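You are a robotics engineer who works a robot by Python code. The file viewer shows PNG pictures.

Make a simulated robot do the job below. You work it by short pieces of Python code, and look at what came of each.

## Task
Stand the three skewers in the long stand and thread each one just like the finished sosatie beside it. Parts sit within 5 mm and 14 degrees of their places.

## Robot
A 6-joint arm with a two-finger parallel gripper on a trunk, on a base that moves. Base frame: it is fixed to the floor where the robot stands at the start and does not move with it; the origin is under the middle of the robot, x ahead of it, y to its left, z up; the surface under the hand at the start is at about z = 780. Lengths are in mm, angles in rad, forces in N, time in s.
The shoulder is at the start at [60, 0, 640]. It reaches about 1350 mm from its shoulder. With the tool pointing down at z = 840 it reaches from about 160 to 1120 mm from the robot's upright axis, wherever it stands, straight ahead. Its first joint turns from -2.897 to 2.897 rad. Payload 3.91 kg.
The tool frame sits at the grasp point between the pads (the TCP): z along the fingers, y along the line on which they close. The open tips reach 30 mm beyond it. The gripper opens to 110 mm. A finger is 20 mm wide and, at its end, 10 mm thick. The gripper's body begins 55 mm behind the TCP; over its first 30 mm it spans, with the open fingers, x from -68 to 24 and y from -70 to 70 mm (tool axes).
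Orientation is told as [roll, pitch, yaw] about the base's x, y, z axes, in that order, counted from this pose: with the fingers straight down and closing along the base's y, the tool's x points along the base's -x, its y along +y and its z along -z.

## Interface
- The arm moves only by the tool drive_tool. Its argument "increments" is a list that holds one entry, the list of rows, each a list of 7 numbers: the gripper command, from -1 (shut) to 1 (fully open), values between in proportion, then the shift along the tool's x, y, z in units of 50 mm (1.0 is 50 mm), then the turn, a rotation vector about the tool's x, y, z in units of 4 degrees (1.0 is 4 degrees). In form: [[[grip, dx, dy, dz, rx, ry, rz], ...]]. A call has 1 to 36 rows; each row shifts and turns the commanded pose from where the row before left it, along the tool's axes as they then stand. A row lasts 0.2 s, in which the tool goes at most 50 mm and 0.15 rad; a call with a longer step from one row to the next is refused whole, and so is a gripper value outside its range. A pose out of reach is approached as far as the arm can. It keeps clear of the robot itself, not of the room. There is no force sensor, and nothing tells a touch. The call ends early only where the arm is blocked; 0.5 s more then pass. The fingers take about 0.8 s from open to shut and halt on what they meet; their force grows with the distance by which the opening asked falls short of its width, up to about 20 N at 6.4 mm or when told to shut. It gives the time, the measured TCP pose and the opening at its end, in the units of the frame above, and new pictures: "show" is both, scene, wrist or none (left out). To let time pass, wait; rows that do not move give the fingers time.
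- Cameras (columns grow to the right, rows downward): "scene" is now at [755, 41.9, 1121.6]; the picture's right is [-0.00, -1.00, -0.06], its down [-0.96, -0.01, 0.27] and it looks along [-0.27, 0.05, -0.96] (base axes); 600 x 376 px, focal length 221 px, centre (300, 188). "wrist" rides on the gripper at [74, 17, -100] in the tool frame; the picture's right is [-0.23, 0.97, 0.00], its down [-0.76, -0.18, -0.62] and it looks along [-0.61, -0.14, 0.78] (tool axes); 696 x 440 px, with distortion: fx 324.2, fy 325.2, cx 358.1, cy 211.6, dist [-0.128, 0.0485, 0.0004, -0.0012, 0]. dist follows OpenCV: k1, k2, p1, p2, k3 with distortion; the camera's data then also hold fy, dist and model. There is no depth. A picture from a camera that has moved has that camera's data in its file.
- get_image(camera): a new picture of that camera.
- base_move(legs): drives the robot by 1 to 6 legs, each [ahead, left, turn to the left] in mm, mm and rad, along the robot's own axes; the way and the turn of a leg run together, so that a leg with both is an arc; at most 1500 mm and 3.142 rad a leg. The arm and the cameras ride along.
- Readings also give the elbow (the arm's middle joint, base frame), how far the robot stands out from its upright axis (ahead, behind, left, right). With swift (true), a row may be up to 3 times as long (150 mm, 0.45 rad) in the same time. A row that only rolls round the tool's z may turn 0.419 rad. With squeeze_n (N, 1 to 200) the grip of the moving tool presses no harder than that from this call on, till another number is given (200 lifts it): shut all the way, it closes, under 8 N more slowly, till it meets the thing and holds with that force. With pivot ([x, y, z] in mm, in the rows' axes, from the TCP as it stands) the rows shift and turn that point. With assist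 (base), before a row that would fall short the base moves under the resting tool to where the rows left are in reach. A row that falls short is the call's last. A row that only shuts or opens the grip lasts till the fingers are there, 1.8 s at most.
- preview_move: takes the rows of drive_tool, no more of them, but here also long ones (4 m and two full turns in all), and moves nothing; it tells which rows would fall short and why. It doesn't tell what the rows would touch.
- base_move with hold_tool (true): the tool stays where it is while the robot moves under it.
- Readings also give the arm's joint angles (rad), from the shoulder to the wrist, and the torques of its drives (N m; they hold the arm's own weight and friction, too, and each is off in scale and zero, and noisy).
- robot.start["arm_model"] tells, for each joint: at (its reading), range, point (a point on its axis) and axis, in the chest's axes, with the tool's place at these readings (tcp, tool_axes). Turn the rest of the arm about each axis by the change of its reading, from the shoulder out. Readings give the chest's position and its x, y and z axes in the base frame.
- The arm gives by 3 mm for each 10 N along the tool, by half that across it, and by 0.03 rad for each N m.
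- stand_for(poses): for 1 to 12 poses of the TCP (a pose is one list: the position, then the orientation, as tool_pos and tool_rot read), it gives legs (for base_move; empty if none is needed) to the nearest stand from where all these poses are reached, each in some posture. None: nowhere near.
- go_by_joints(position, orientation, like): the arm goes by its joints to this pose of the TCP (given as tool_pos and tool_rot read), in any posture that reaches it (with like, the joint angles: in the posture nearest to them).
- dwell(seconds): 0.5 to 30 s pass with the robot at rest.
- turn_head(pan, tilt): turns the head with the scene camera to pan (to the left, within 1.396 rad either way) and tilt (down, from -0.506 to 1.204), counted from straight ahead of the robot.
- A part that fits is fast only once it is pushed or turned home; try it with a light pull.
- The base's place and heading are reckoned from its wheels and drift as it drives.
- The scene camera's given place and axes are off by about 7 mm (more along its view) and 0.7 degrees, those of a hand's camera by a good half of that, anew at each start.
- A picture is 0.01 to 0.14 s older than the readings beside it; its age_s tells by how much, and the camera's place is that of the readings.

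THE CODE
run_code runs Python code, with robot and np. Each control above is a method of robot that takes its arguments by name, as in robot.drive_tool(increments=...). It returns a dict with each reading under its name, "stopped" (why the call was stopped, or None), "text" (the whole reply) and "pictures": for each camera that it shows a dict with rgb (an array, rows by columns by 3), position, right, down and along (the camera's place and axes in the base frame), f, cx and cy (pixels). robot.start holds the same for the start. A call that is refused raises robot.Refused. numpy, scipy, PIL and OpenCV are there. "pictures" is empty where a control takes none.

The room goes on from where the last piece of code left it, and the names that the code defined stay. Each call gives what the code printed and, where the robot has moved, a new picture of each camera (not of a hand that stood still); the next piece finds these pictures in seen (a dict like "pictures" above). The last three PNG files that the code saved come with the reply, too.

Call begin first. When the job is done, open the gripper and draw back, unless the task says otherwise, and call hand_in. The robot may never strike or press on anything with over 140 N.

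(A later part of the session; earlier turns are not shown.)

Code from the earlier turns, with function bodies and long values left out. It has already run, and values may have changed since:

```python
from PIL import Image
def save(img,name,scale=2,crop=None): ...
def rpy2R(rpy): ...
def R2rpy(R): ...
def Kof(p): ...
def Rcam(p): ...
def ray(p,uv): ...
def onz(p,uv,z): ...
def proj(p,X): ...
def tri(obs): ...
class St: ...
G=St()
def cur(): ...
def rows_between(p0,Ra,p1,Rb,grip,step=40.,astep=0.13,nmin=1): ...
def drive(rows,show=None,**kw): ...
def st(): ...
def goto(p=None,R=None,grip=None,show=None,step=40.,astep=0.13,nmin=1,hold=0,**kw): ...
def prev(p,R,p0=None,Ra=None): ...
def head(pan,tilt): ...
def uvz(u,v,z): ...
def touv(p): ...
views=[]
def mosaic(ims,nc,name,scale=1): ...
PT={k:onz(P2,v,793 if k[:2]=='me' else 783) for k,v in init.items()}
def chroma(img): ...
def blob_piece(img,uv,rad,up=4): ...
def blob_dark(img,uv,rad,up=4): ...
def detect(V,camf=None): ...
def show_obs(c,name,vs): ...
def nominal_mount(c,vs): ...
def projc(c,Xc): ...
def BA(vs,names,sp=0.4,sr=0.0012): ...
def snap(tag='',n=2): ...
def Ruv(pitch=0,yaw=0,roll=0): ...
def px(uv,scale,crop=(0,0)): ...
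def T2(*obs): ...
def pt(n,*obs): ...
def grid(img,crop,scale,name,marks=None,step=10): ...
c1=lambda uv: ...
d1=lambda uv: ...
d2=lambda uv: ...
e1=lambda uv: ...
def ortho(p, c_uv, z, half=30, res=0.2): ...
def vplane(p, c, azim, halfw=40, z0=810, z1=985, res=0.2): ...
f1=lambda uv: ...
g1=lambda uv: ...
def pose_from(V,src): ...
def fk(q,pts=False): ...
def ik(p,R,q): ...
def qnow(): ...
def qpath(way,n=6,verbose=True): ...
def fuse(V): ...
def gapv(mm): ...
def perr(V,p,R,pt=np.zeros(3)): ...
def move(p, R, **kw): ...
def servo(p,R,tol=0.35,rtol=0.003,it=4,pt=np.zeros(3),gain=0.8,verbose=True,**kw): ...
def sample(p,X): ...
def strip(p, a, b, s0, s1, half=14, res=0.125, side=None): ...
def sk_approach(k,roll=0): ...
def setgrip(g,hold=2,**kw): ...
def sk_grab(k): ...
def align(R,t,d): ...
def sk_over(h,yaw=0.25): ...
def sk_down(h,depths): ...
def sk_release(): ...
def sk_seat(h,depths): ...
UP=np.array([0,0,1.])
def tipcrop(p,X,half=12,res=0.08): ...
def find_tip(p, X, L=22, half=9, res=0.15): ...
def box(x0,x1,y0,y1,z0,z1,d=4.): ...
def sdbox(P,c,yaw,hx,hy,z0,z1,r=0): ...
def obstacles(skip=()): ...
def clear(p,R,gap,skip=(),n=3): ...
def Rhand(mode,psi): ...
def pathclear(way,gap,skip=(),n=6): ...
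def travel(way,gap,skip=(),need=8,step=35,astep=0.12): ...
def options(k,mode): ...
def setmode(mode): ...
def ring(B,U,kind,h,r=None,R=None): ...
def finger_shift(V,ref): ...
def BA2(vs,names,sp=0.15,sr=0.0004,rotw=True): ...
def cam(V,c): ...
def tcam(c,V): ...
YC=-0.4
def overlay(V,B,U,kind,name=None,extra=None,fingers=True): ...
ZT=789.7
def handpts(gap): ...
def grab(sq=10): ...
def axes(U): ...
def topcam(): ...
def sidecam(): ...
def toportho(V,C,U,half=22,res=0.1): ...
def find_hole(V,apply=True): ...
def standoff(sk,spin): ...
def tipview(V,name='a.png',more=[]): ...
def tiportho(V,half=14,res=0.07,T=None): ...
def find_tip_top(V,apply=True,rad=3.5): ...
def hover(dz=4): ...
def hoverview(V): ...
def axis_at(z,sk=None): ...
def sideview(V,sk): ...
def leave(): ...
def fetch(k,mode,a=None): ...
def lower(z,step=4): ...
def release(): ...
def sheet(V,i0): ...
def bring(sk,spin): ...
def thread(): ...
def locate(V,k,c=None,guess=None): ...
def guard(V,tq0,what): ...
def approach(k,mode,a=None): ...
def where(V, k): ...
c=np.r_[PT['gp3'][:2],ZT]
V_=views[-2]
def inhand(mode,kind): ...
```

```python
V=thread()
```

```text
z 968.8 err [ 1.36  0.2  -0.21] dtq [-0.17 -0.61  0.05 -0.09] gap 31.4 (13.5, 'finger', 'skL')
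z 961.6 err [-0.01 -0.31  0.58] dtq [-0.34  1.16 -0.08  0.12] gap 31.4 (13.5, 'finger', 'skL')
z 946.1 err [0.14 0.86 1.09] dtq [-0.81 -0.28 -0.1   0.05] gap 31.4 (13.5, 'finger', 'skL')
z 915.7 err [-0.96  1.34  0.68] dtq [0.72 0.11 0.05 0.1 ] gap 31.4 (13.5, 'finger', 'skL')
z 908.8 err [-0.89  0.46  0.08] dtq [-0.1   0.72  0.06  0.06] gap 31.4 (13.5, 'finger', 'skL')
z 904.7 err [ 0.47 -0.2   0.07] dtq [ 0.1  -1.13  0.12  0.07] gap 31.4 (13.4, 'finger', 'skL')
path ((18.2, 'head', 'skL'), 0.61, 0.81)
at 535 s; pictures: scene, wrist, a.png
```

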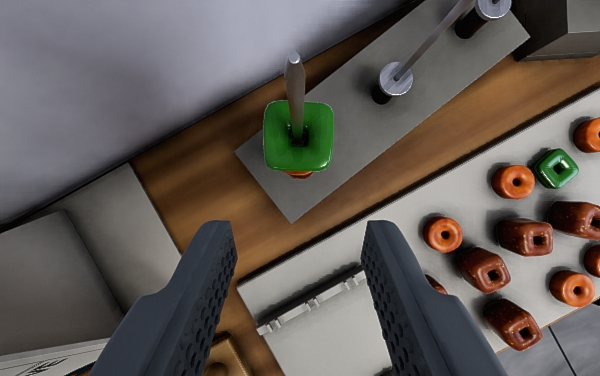

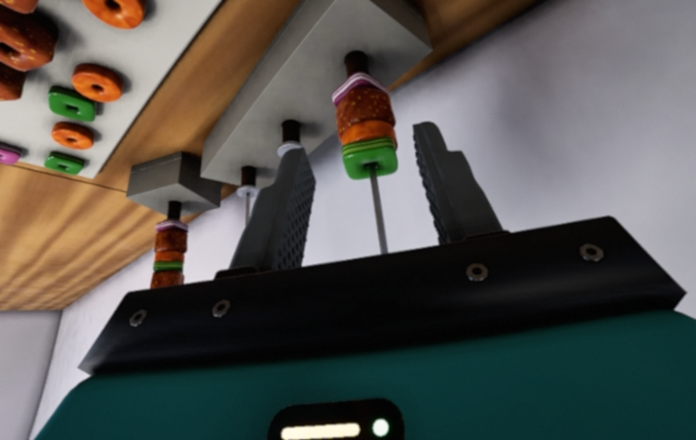

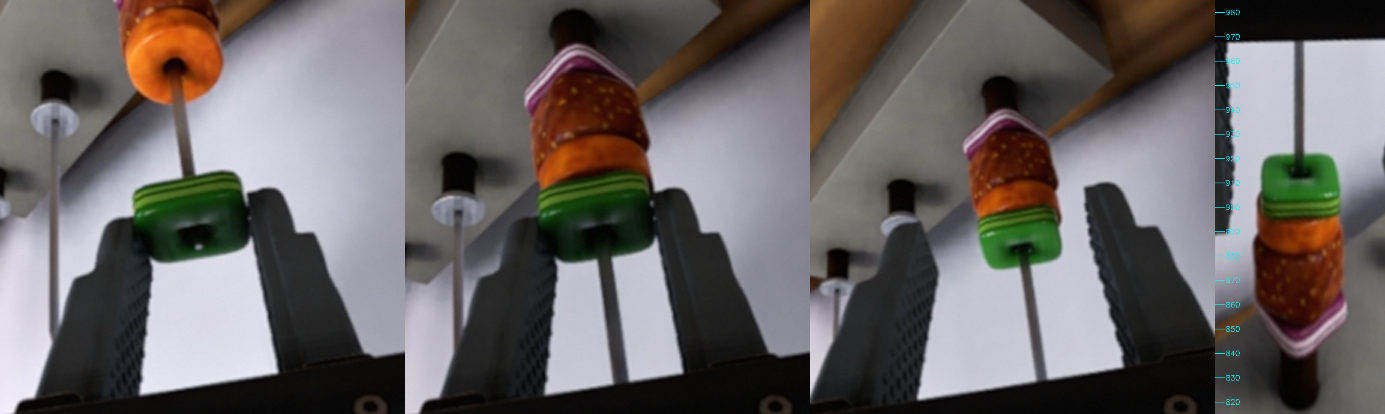

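```python
V=fetch('me1',1); V=bring('L',-12.5)
```

```text
path ((33.2, 'finger', 'stL'), 0.53, 0.86)
me1 [(6.6, 0, (6.6, 'finger', 'me2')), (1.2000000000000002, -90, (2.7, 'finger', 'on1'))]
path ((26.1, 'finger', 'me1'), 0.3, 0.69)
h 31.0 piece seen off by [0.62 0.62]
h 0 piece seen off by [0.88 0.38]
err [ 0.16 -0.01 -0.06] dtq 0.2
gap 30.5 30.5 B [ 9.43 -0.4  32.7 ] U [-0.5   0.   -0.87]
hole offset (y,e1) [0. 0.] area 0
path ((30.7, 'finger', 'skL'), 0.32, 0.71)
tip offset (u,v) [ 0.25 -0.05] strength 47.6
hover err [-0.41  0.07 -0.34]
at 561 s; pictures: scene, wrist, a.png
```

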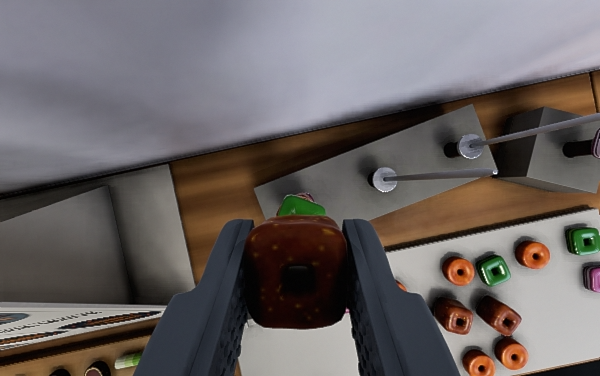

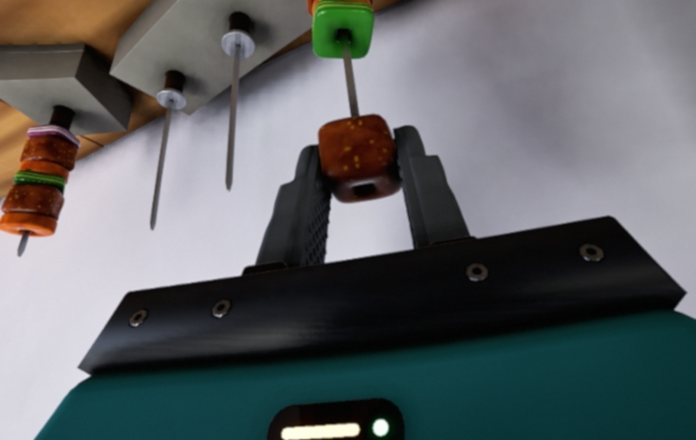

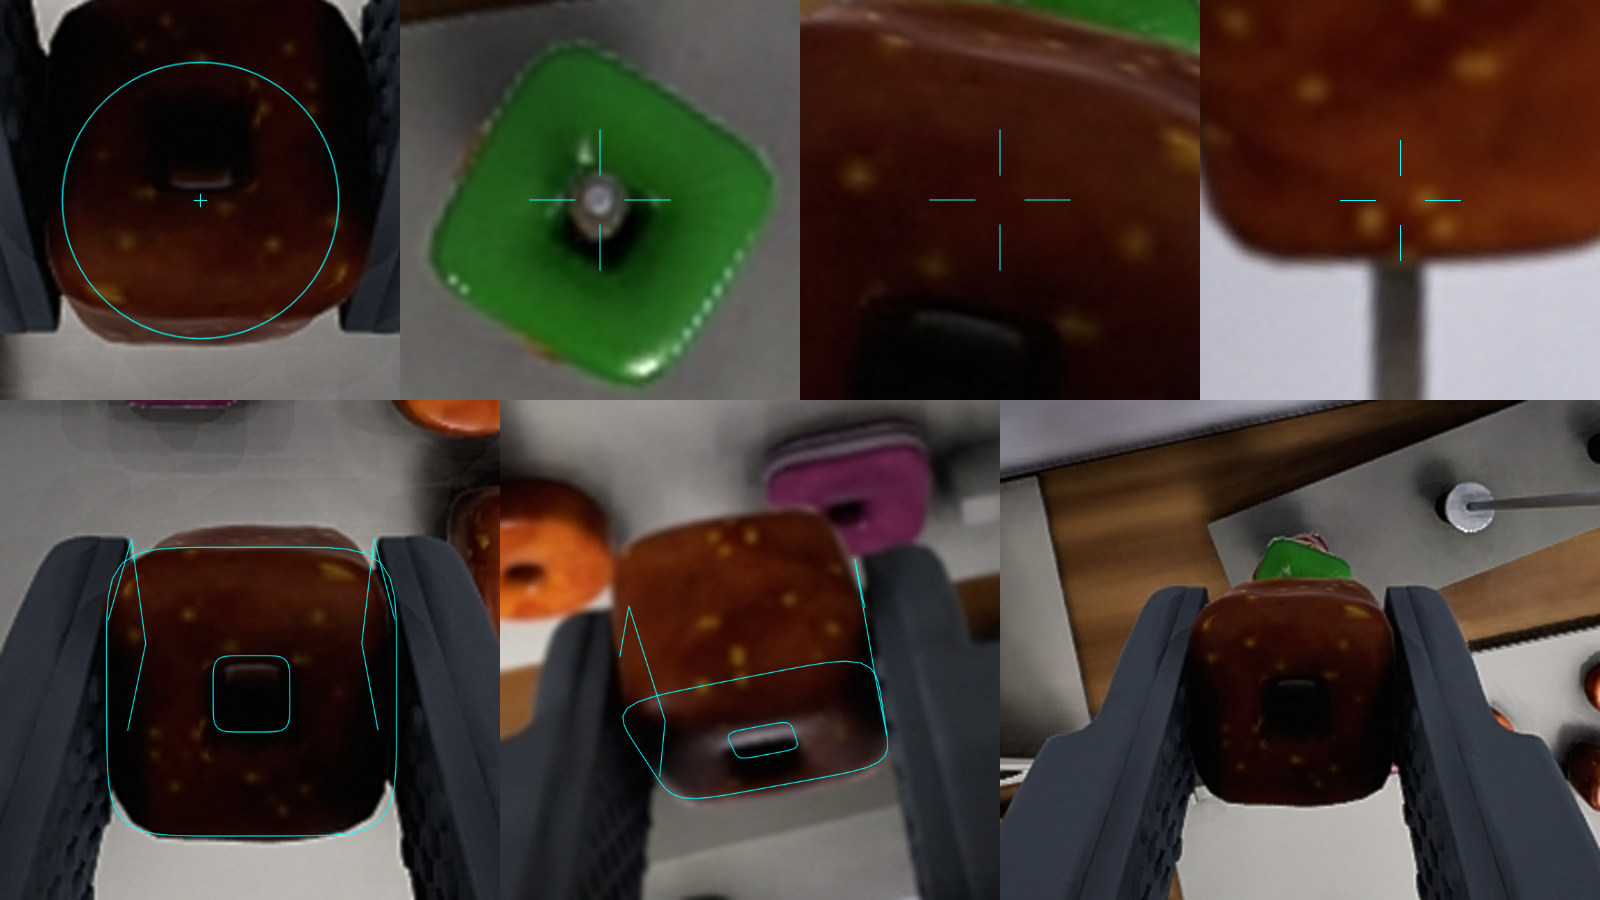

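```python
V=thread(); Image.open('a.png').save('b.png'); V=fetch('ap1',1); V=bring('L',5)
```

```text
z 969.6 err [-0.69  0.1   0.56] dtq [-0.84  0.3   0.08  0.07] gap 30.5 (13.5, 'finger', 'skL')
z 960.0 err [-1.53  0.99 -1.03] dtq [ 0.78 -0.37  0.06 -0.16] gap 30.5 (13.5, 'finger', 'skL')
z 944.7 err [-0.01  0.39 -0.33] dtq [-0.42 -0.27 -0.17  0.08] gap 30.5 (13.5, 'finger', 'skL')
z 917.8 err [-1.02 -0.86 -1.24] dtq [ 0.06 -0.48  0.03  0.01] gap 30.5 (13.4, 'finger', 'skL')
z 914.9 err [ 0.32  0.53 -1.13] dtq [-1.18  1.35  0.06  0.1 ] gap 30.5 (13.4, 'finger', 'skL')
path ((21.4, 'finger', 'skL'), 0.61, 0.77)
path ((27.7, 'finger', 'stL'), 0.54, 0.81)
ap1 [(8.75, 15, (14.1, 'finger', 'on1')), (8.6, 0, (8.6, 'finger', 'me2'))]
path ((36.9, 'finger', 'me2'), 0.4, 0.79)
h 17.0 piece seen off by [0.12 0.12]
h 0 piece seen off by [0.62 0.38]
err [ 0.01 -0.27  0.03] dtq 1.0
gap 33.2 33.2 B [ 7.33 -0.4  32.51] U [-0.5   0.   -0.86]
hole offset (y,e1) [-0.09  0.99] area 24.7
path ((31.1, 'finger', 'skL'), 0.42, 0.82)
tip offset (u,v) [-0.25  0.05] strength 59.8
hover err [ 0.19 -0.14 -0.03]
at 598 s; pictures: scene, wrist, b.png, a.png
```

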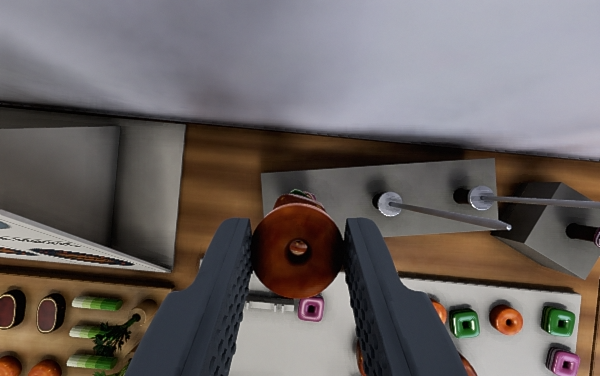

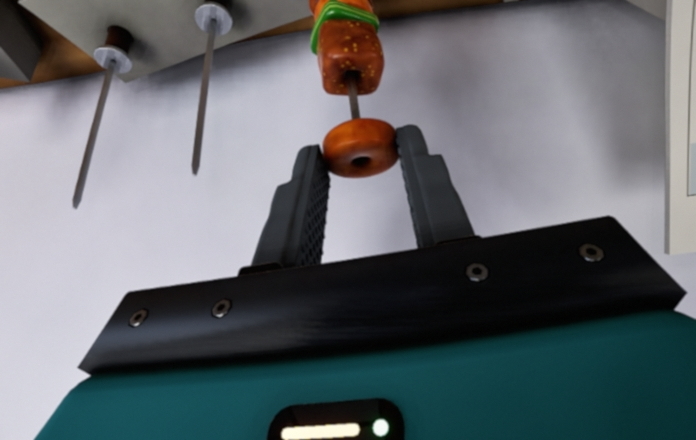

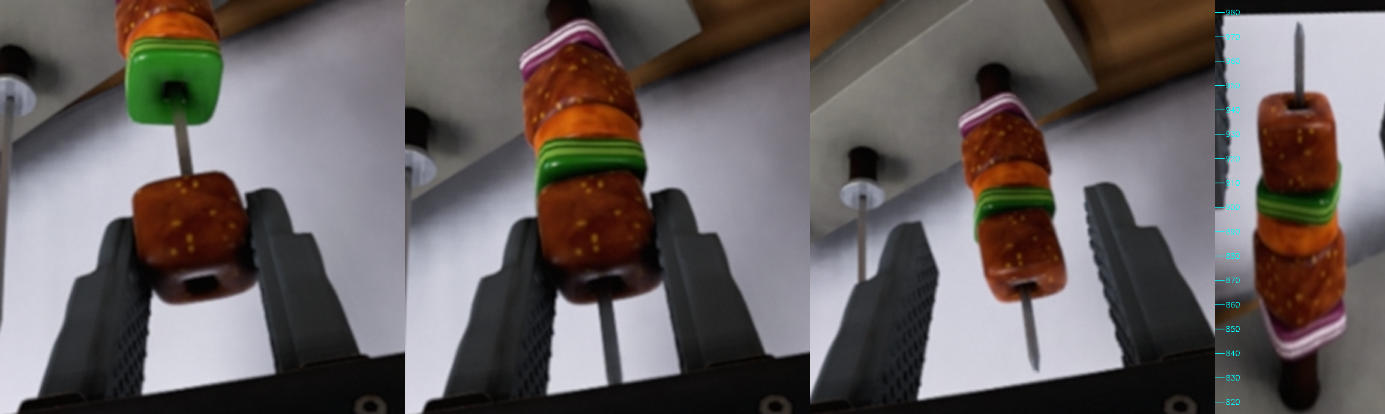

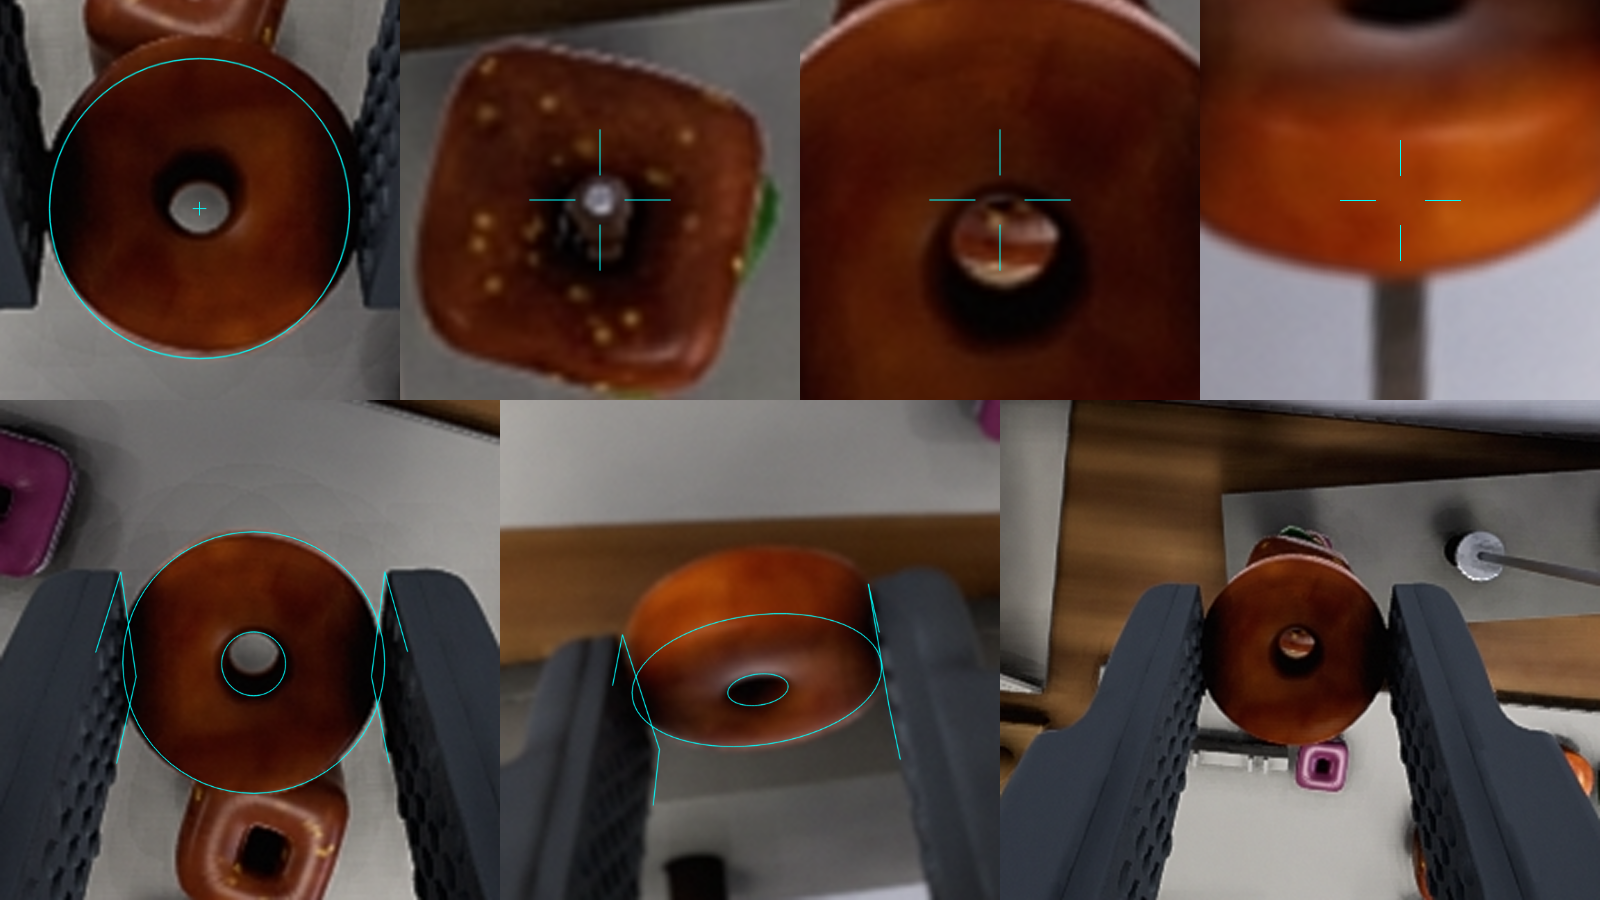

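```python
V=thread(); Image.open('a.png').save('b.png'); V=fetch('on2',2); V=bring('M',8.7)
```

```text
z 969.3 err [1.15 0.33 0.28] dtq [-1.13 -0.43 -0.02 -0.17] gap 33.2 (13.4, 'finger', 'skL')
z 961.0 err [ 0.46  1.06 -0.01] dtq [0.47 0.48 0.01 0.05] gap 33.2 (13.4, 'finger', 'skL')
z 946.2 err [ 0.4  -0.39  0.18] dtq [-0.28 -0.03 -0.01  0.05] gap 33.2 (13.4, 'finger', 'skL')
z 942.4 err [0.37 0.59 0.57] dtq [ 0.39  0.06 -0.07 -0.06] gap 33.2 (13.5, 'finger', 'skL')
path ((21.2, 'finger', 'skL'), 0.65, 0.83)
path ((35.9, 'finger', 'stL'), 0.59, 0.87)
path ((84.7, 'finger', 'stL'), 0.55, 0.9)
on2 [(8.866666666666667, -8, (18.9, 'finger', 'gp2')), (1.4333333333333331, 82, (2.8, 'finger', 'gp2'))]
path ((41.5, 'finger', 'on2'), 0.58, 0.81)
h 14.0 piece seen off by [-0.38  0.38]
h 0 piece seen off by [-0.38  0.12]
err [ 0.27 -0.15 -0.73] dtq 0.8
gap 30.6 30.6 B [-6.62 -0.4  31.66] U [ 0.47  0.   -0.88]
hole offset (y,e1) [0.   0.64] area 43.5
path ((29.1, 'finger', 'skM'), 0.45, 0.83)
tip offset (u,v) [-1.05  0.35] strength 47.9
hover err [-0.29 -0.25  0.28]
at 643 s; pictures: scene, wrist, b.png, a.png
```

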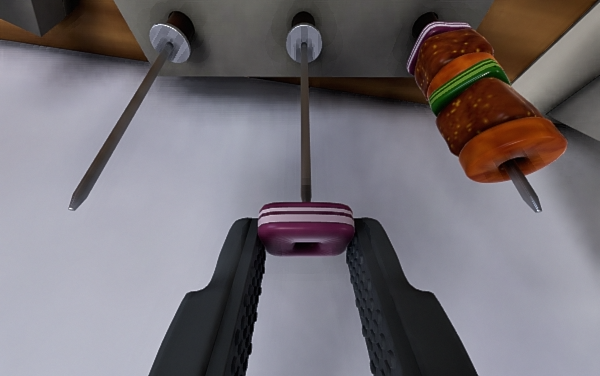

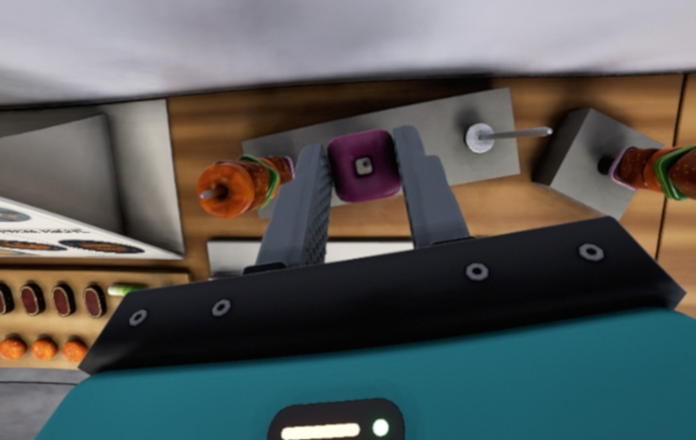

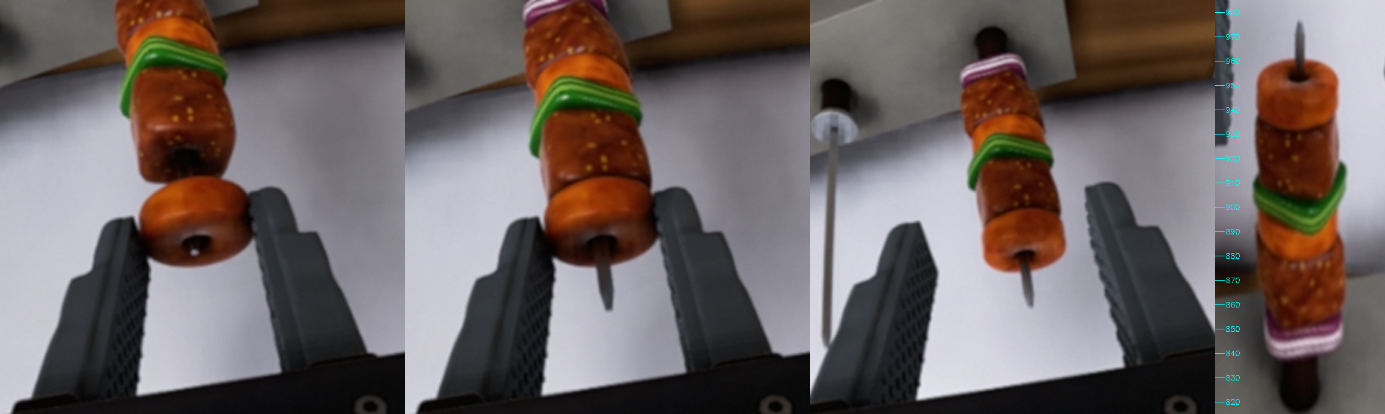

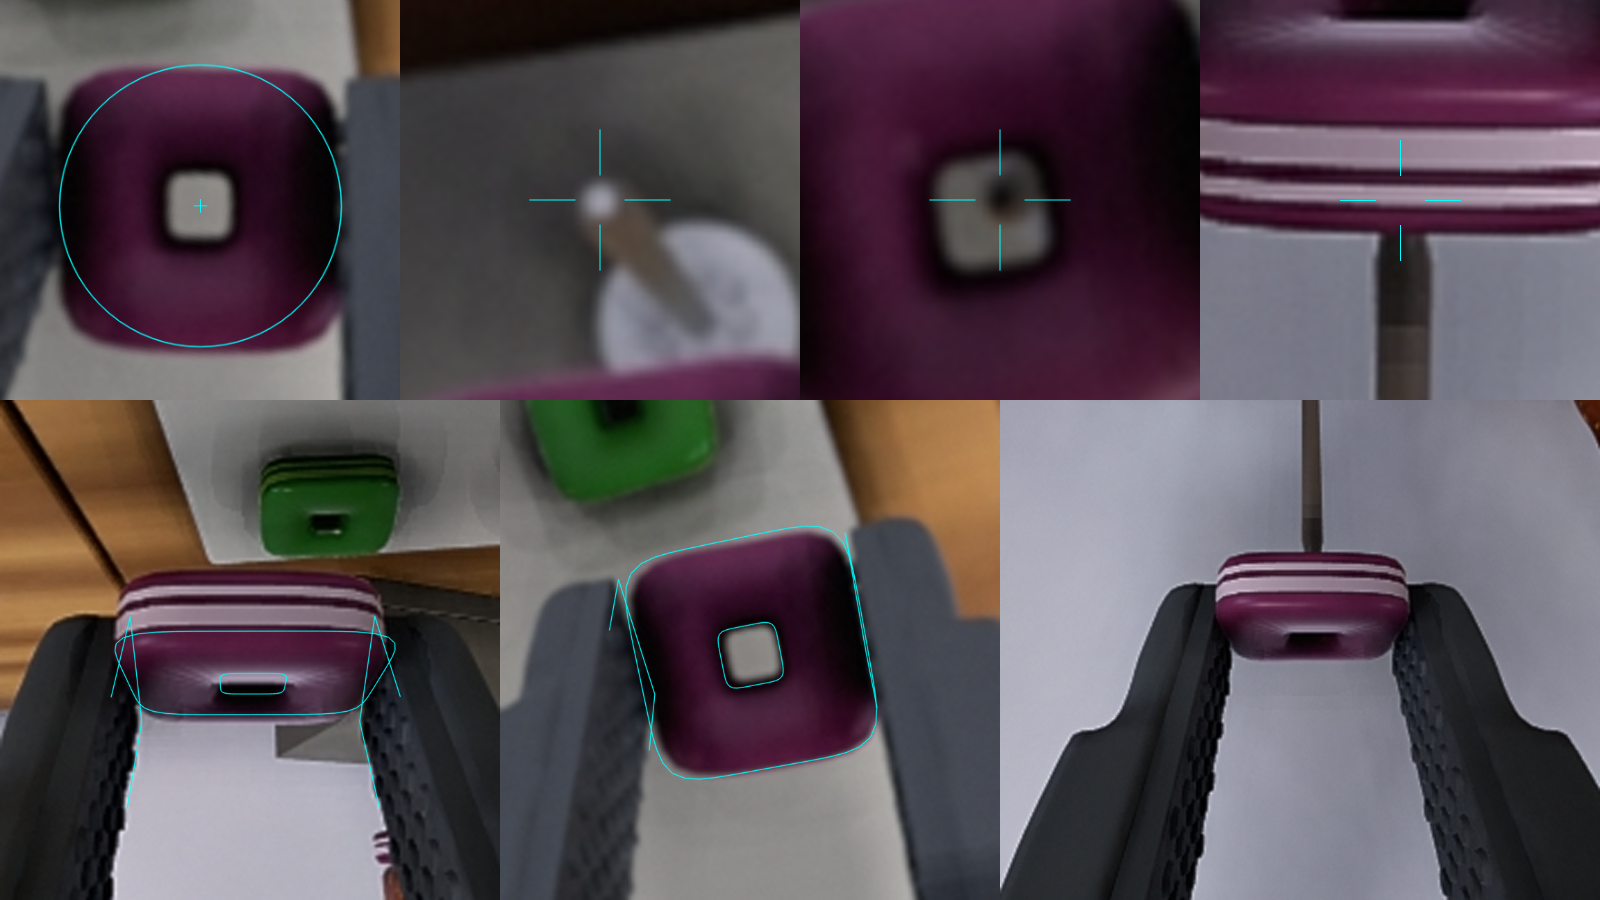

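```python
V=thread(); Image.open('a.png').save('b.png'); V=fetch('me6',2); V=bring('M',26)
```

```text
z 968.4 err [-0.24 -0.56 -0.61] dtq [ 0.2  -0.11  0.03  0.  ] gap 30.6 (13.5, 'finger', 'skM')
z 960.3 err [ 0.4   0.82 -0.7 ] dtq [ 0.06  0.24 -0.11 -0.05] gap 30.6 (13.4, 'finger', 'skM')
z 944.4 err [-1.33 -0.47 -0.61] dtq [-0.78 -0.16  0.05  0.1 ] gap 30.6 (13.3, 'finger', 'skM')
z 915.7 err [-0.55  0.27  0.71] dtq [0.86 0.68 0.08 0.  ] gap 30.6 (13.2, 'finger', 'skM')
z 889.6 err [-0.08 -0.28 -0.41] dtq [-0.82  0.3  -0.19 -0.12] gap 30.6 (11.3, 'body', 'skM')
z 869.6 err [ 0.41 -0.1  -0.4 ] dtq [ 0.14 -0.11  0.08 -0.01] gap 30.6 (10.1, 'body', 'skM')
z 857.4 err [-0.14  0.05 -0.81] dtq [-0.3  -0.21  0.04  0.16] gap 30.6 (10.1, 'body', 'skM')
z 856.0 err [-0.32 -0.08  0.97] dtq [-0.53 -0.94 -0.12 -0.18] gap 30.6 (10.0, 'body', 'skM')
path ((12.3, 'body', 'skM'), 0.52, 0.77)
path ((41.6, 'finger', 'stM'), 0.56, 0.82)
me6 [(8.983333333333333, 1, (23.0, 'head', 'tray')), (5.883333333333334, 91, (7.4, 'head', 'me4'))]
path ((26.1, 'finger', 'me6'), 0.27, 0.8)
h 31.0 piece seen off by [-0.12  0.88]
h 0 piece seen off by [-0.38  0.88]
err [ 0.4  -0.39  0.11] dtq 0.2
gap 30.4 30.4 B [-8.25 -0.4  33.45] U [ 0.47  0.   -0.88]
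hole offset (y,e1) [0.05 0.43] area 28.4
path ((30.6, 'finger', 'skM'), 0.29, 0.82)
tip offset (u,v) [ 0.15 -0.05] strength 42.3
hover err [ 0.46  0.27 -0.12]
at 684 s; pictures: scene, wrist, b.png, a.png
```

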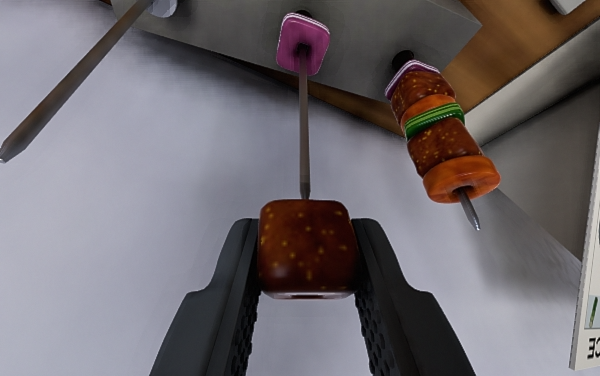

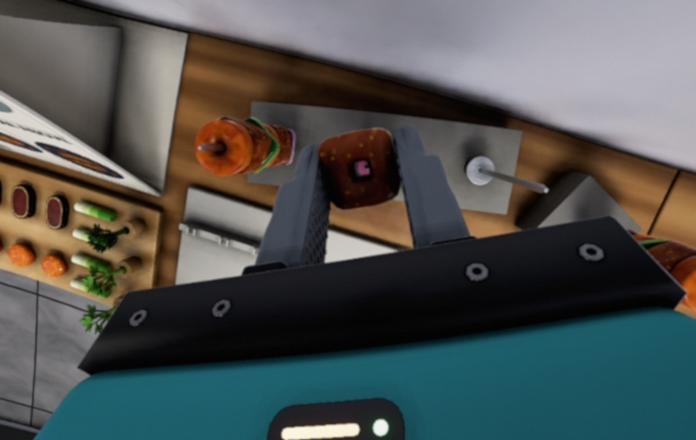

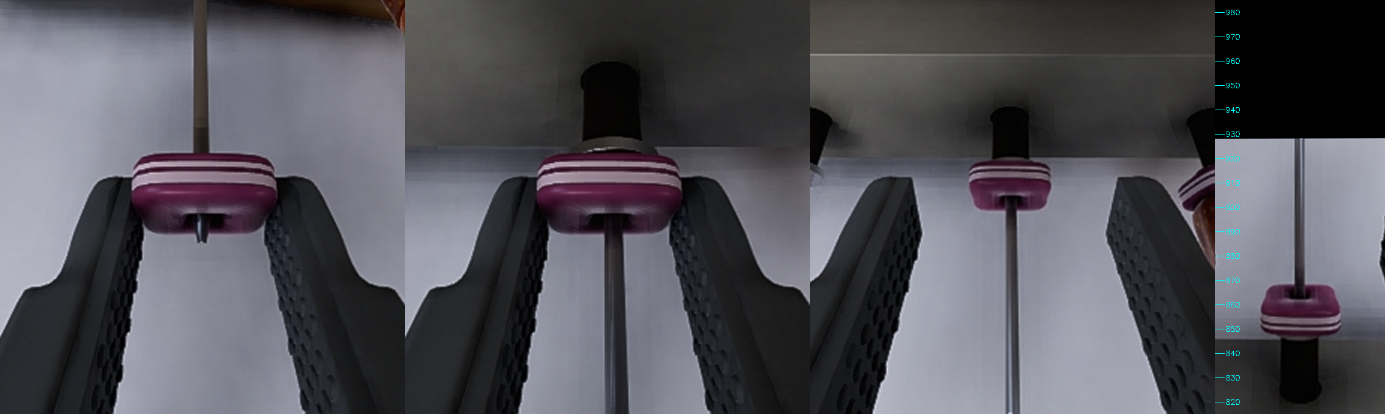

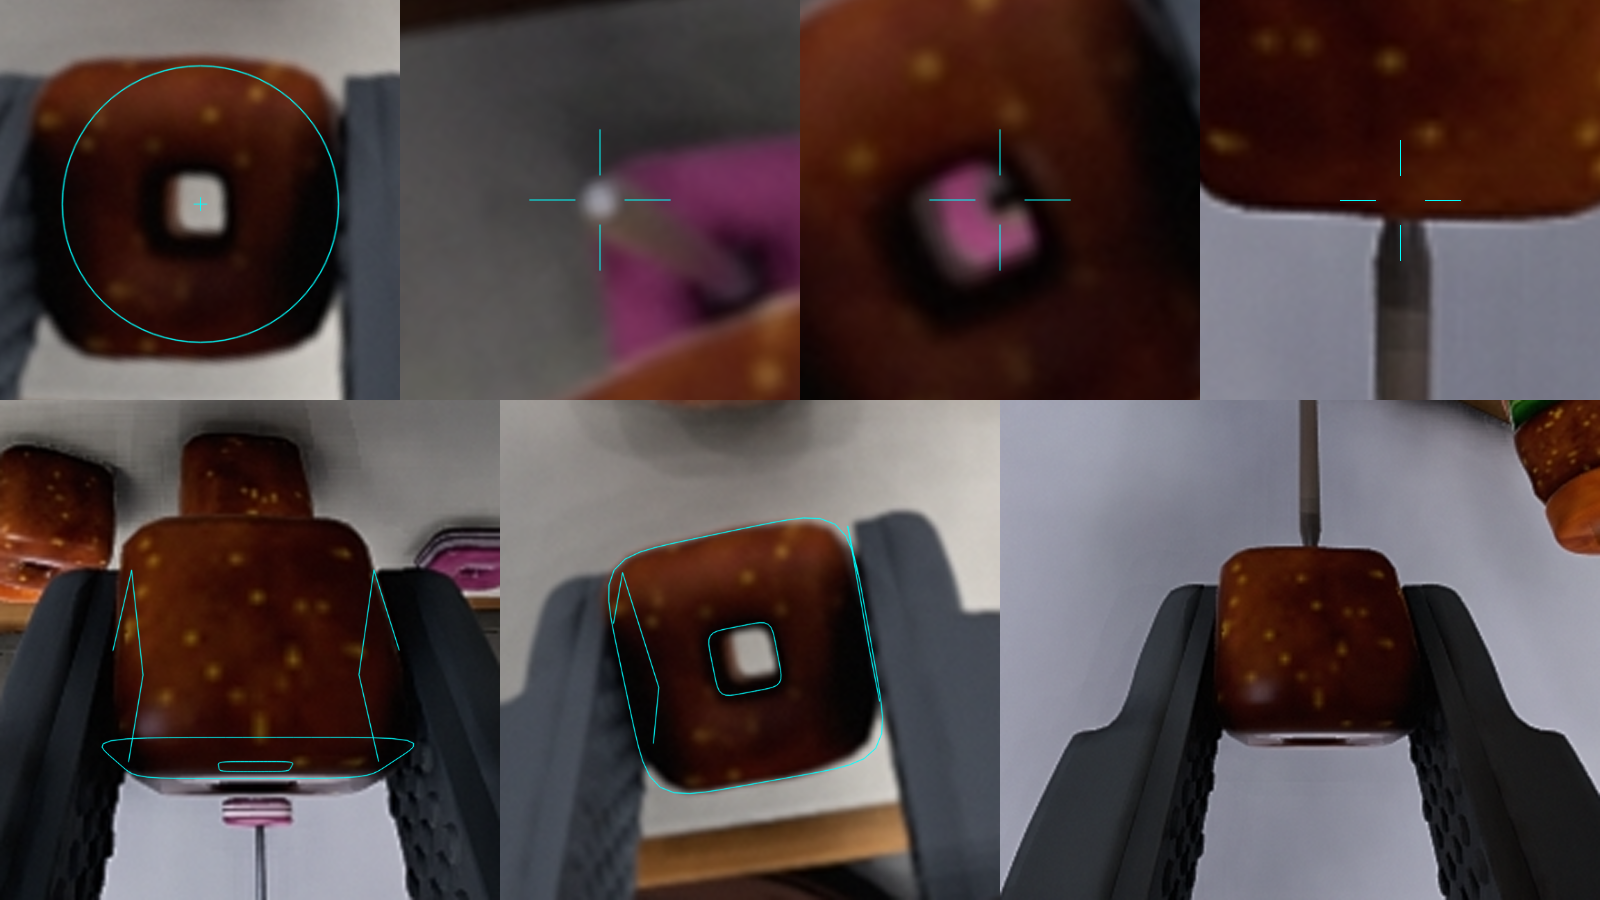

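```python
V=thread(); Image.open('a.png').save('b.png'); V=fetch('ap5',2); V=bring('M',12)
```

```text
z 968.3 err [ 1.08 -0.51 -0.71] dtq [ 1.01 -0.25  0.15 -0.03] gap 30.4 (13.5, 'finger', 'skM')
z 961.1 err [0.15 0.01 0.07] dtq [-0.08 -0.19 -0.29  0.01] gap 30.4 (13.5, 'finger', 'skM')
z 944.7 err [-0.36 -0.28 -0.32] dtq [0.29 0.23 0.16 0.14] gap 30.4 (13.4, 'finger', 'skM')
z 914.6 err [ 0.15  0.25 -0.41] dtq [-0.86 -0.9   0.03  0.1 ] gap 30.4 (13.2, 'finger', 'skM')
z 890.5 err [-1.23  0.16  0.48] dtq [-1.2   0.49 -0.15 -0.27] gap 30.4 (12.3, 'body', 'skM')
z 868.7 err [ 0.16 -0.14 -0.02] dtq [0.91 0.99 0.01 0.27] gap 30.4 (9.9, 'body', 'skM')
z 865.0 err [ 0.59 -0.09  0.27] dtq [-0.62 -0.32  0.07 -0.12] gap 30.4 (9.9, 'body', 'skM')
path ((11.7, 'body', 'skM'), 0.68, 0.91)
path ((29.9, 'finger', 'stM'), 0.62, 0.98)
ap5 [(7.75, 75, (11.7, 'finger', 'ap6')), (7.5, 90, (11.5, 'finger', 'me4'))]
path ((32.5, 'finger', 'me4'), 0.41, 1.13)
h 17.0 piece seen off by [ 0.12 -0.12]
h 0 piece seen off by [-0.38 -0.12]
err [ 0.42 -0.56  0.14] dtq 0.8
gap 33.0 33.0 B [-6.93 -0.4  32.71] U [ 0.47  0.   -0.88]
hole offset (y,e1) [0.02 0.24] area 35.4
path ((30.1, 'finger', 'skM'), 0.49, 1.03)
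tip offset (u,v) [-0.05  0.05] strength 47.9
hover err [0.88 0.38 0.57]
at 727 s; pictures: scene, wrist, b.png, a.png
```

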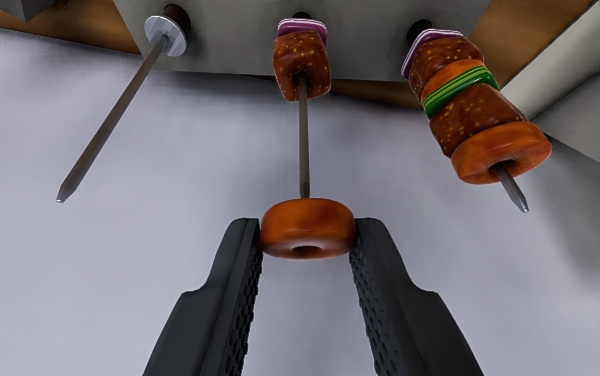

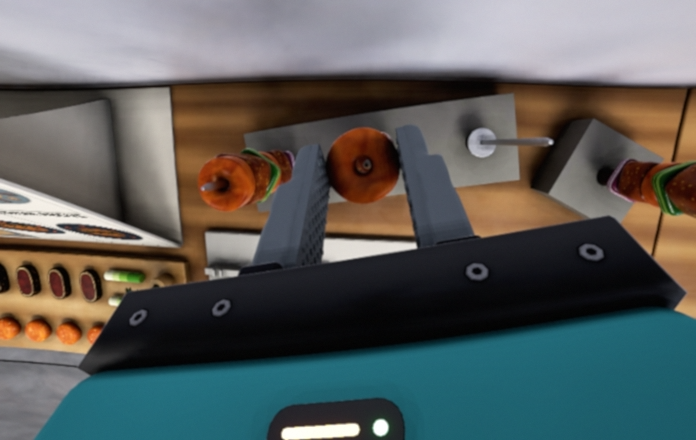

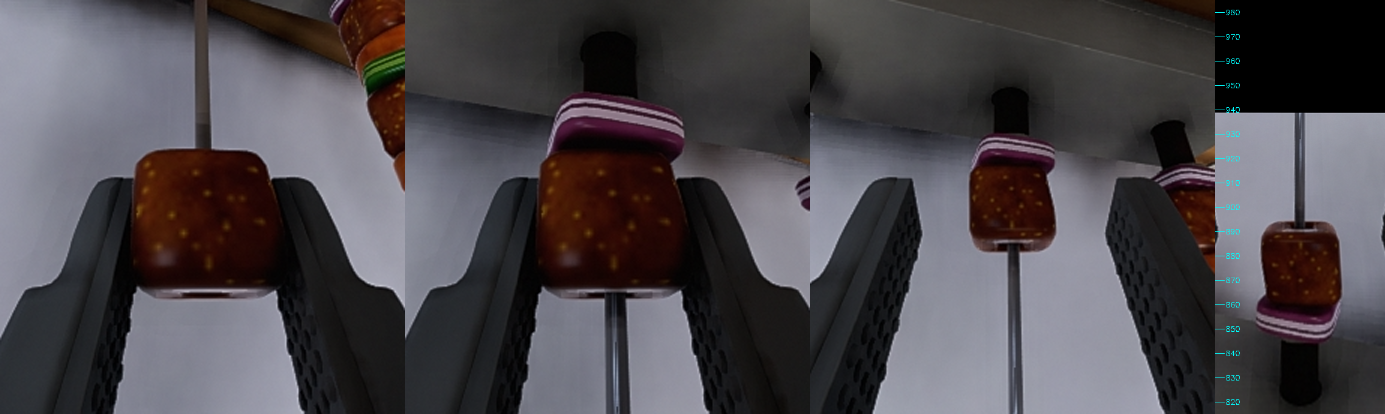

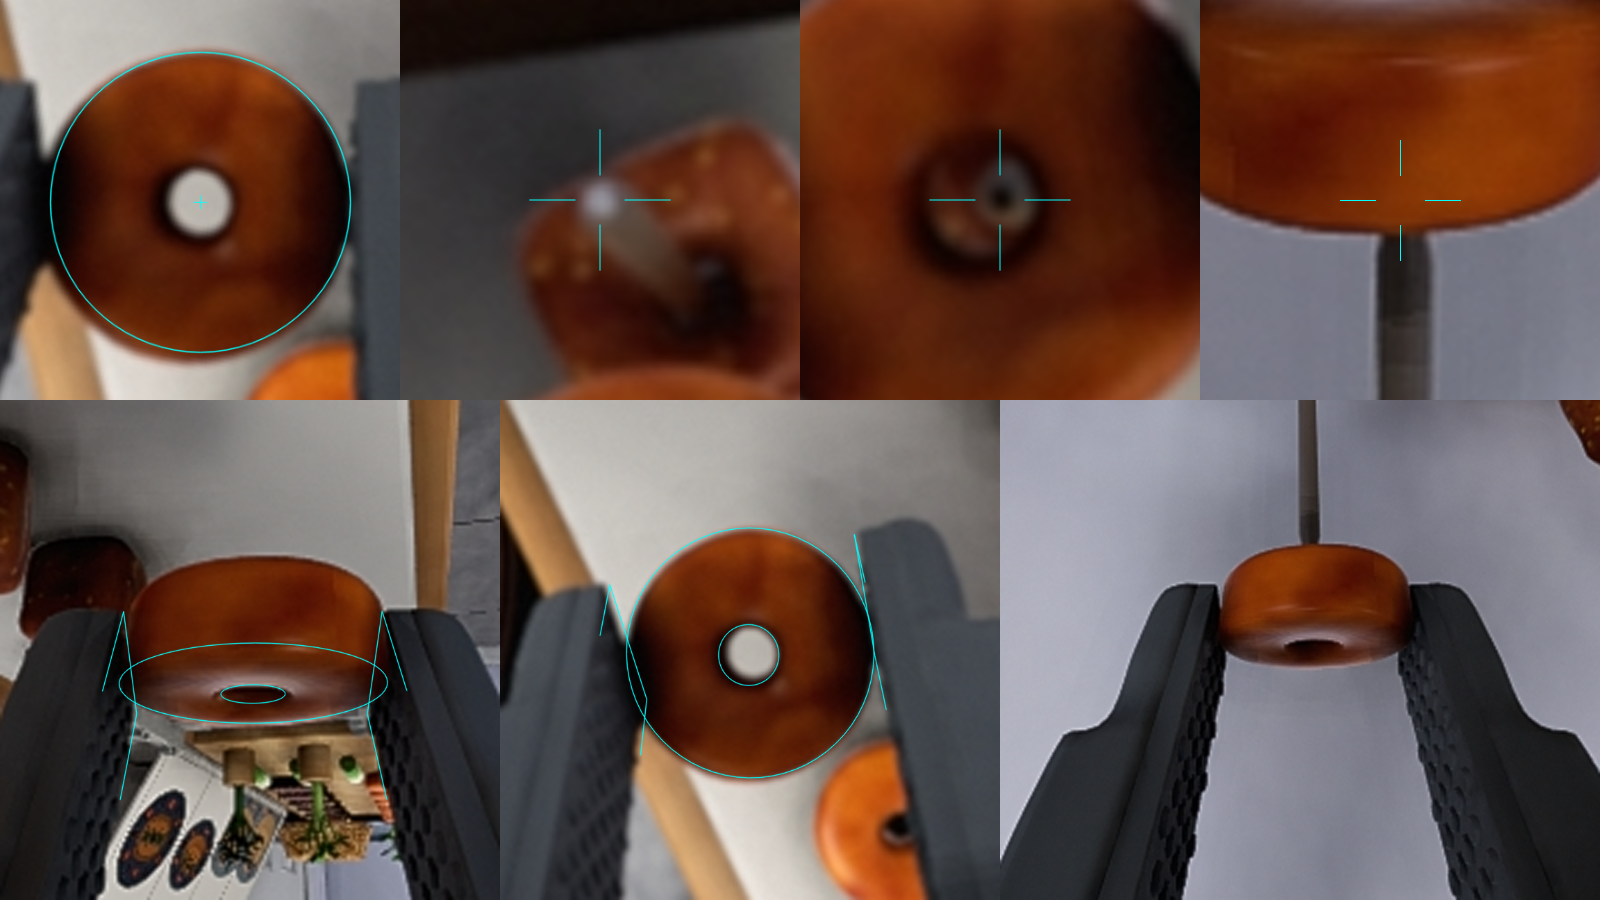

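```python
V=thread(); Image.open('a.png').save('b.png'); V=fetch('gp2',1); V=bring('M',-29)
for z in (945,915,904): print(z,clear(axis_at(z)-G.Rt@G.B,G.Rt,48,('stM',),4))
print(clear(axis_at(924)-G.Rt@G.B-G.fw*50,G.Rt,48,('stM',),4))
```

```text
z 970.4 err [ 0.97 -1.16  1.39] dtq [-0.57 -0.33 -0.15 -0.09] gap 33.0 (13.5, 'finger', 'skM')
z 961.3 err [ 0.47 -0.91  0.27] dtq [ 0.14 -0.13  0.07  0.03] gap 33.0 (13.4, 'finger', 'skM')
z 945.3 err [ 0.18 -0.09  0.27] dtq [0.88 0.25 0.06 0.11] gap 33.0 (13.4, 'finger', 'skM')
z 915.9 err [ 0.7  -0.54  0.87] dtq [-0.75  0.34  0.06 -0.08] gap 33.0 (13.2, 'finger', 'skM')
z 896.8 err [ 0.42 -0.14  1.07] dtq [-1.23  0.58 -0.16  0.06] gap 33.0 (13.1, 'finger', 'skM')
z 891.6 err [-0.15  0.83  0.95] dtq [ 1.72  1.6  -0.06  0.14] gap 33.0 (12.6, 'body', 'skM')
path ((14.7, 'body', 'skM'), 0.57, 0.85)
path ((34.9, 'finger', 'stM'), 0.59, 0.9)
path ((95.5, 'finger', 'stL'), 0.55, 0.95)
gp2 [(8.966666666666667, -2, (18.2, 'finger', 'ap3')), (7.533333333333333, 88, (28.9, 'finger', 'small'))]
path ((41.7, 'finger', 'gp2'), 0.63, 0.81)
h 14.0 piece seen off by [-0.38  0.12]
h 0 piece seen off by [-0.38  0.12]
err [ 0.42 -0.41 -0.28] dtq 0.1
gap 31.5 31.5 B [ 8.47 -0.4  31.49] U [-0.5   0.   -0.86]
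hole offset (y,e1) [-0.04 -0.69] area 36.0
path ((29.4, 'finger', 'skM'), 0.61, 0.83)
tip offset (u,v) [-0.15 -0.45] strength 78.6
hover err [-0.3   0.05 -0.05]
945 [(21.4, 'finger', 'skM'), (23.5, 'head', 'wall'), (32.6, 'finger', 'stL'), (37.4, 'body', 'skL')]
915 [(11.9, 'body', 'skL'), (20.9, 'finger', 'stL'), (21.4, 'finger', 'skM'), (23.3, 'head', 'wall')]
904 [(10.3, 'body', 'skL'), (17.3, 'finger', 'stL'), (17.9, 'body', 'stL'), (18.0, 'head', 'skM')]
[(9.5, 'finger', 'stL'), (29.2, 'finger', 'skL'), (37.2, 'head', 'skM'), (39.5, 'finger', 'skM')]
at 777 s; pictures: scene, wrist, b.png, a.png
```

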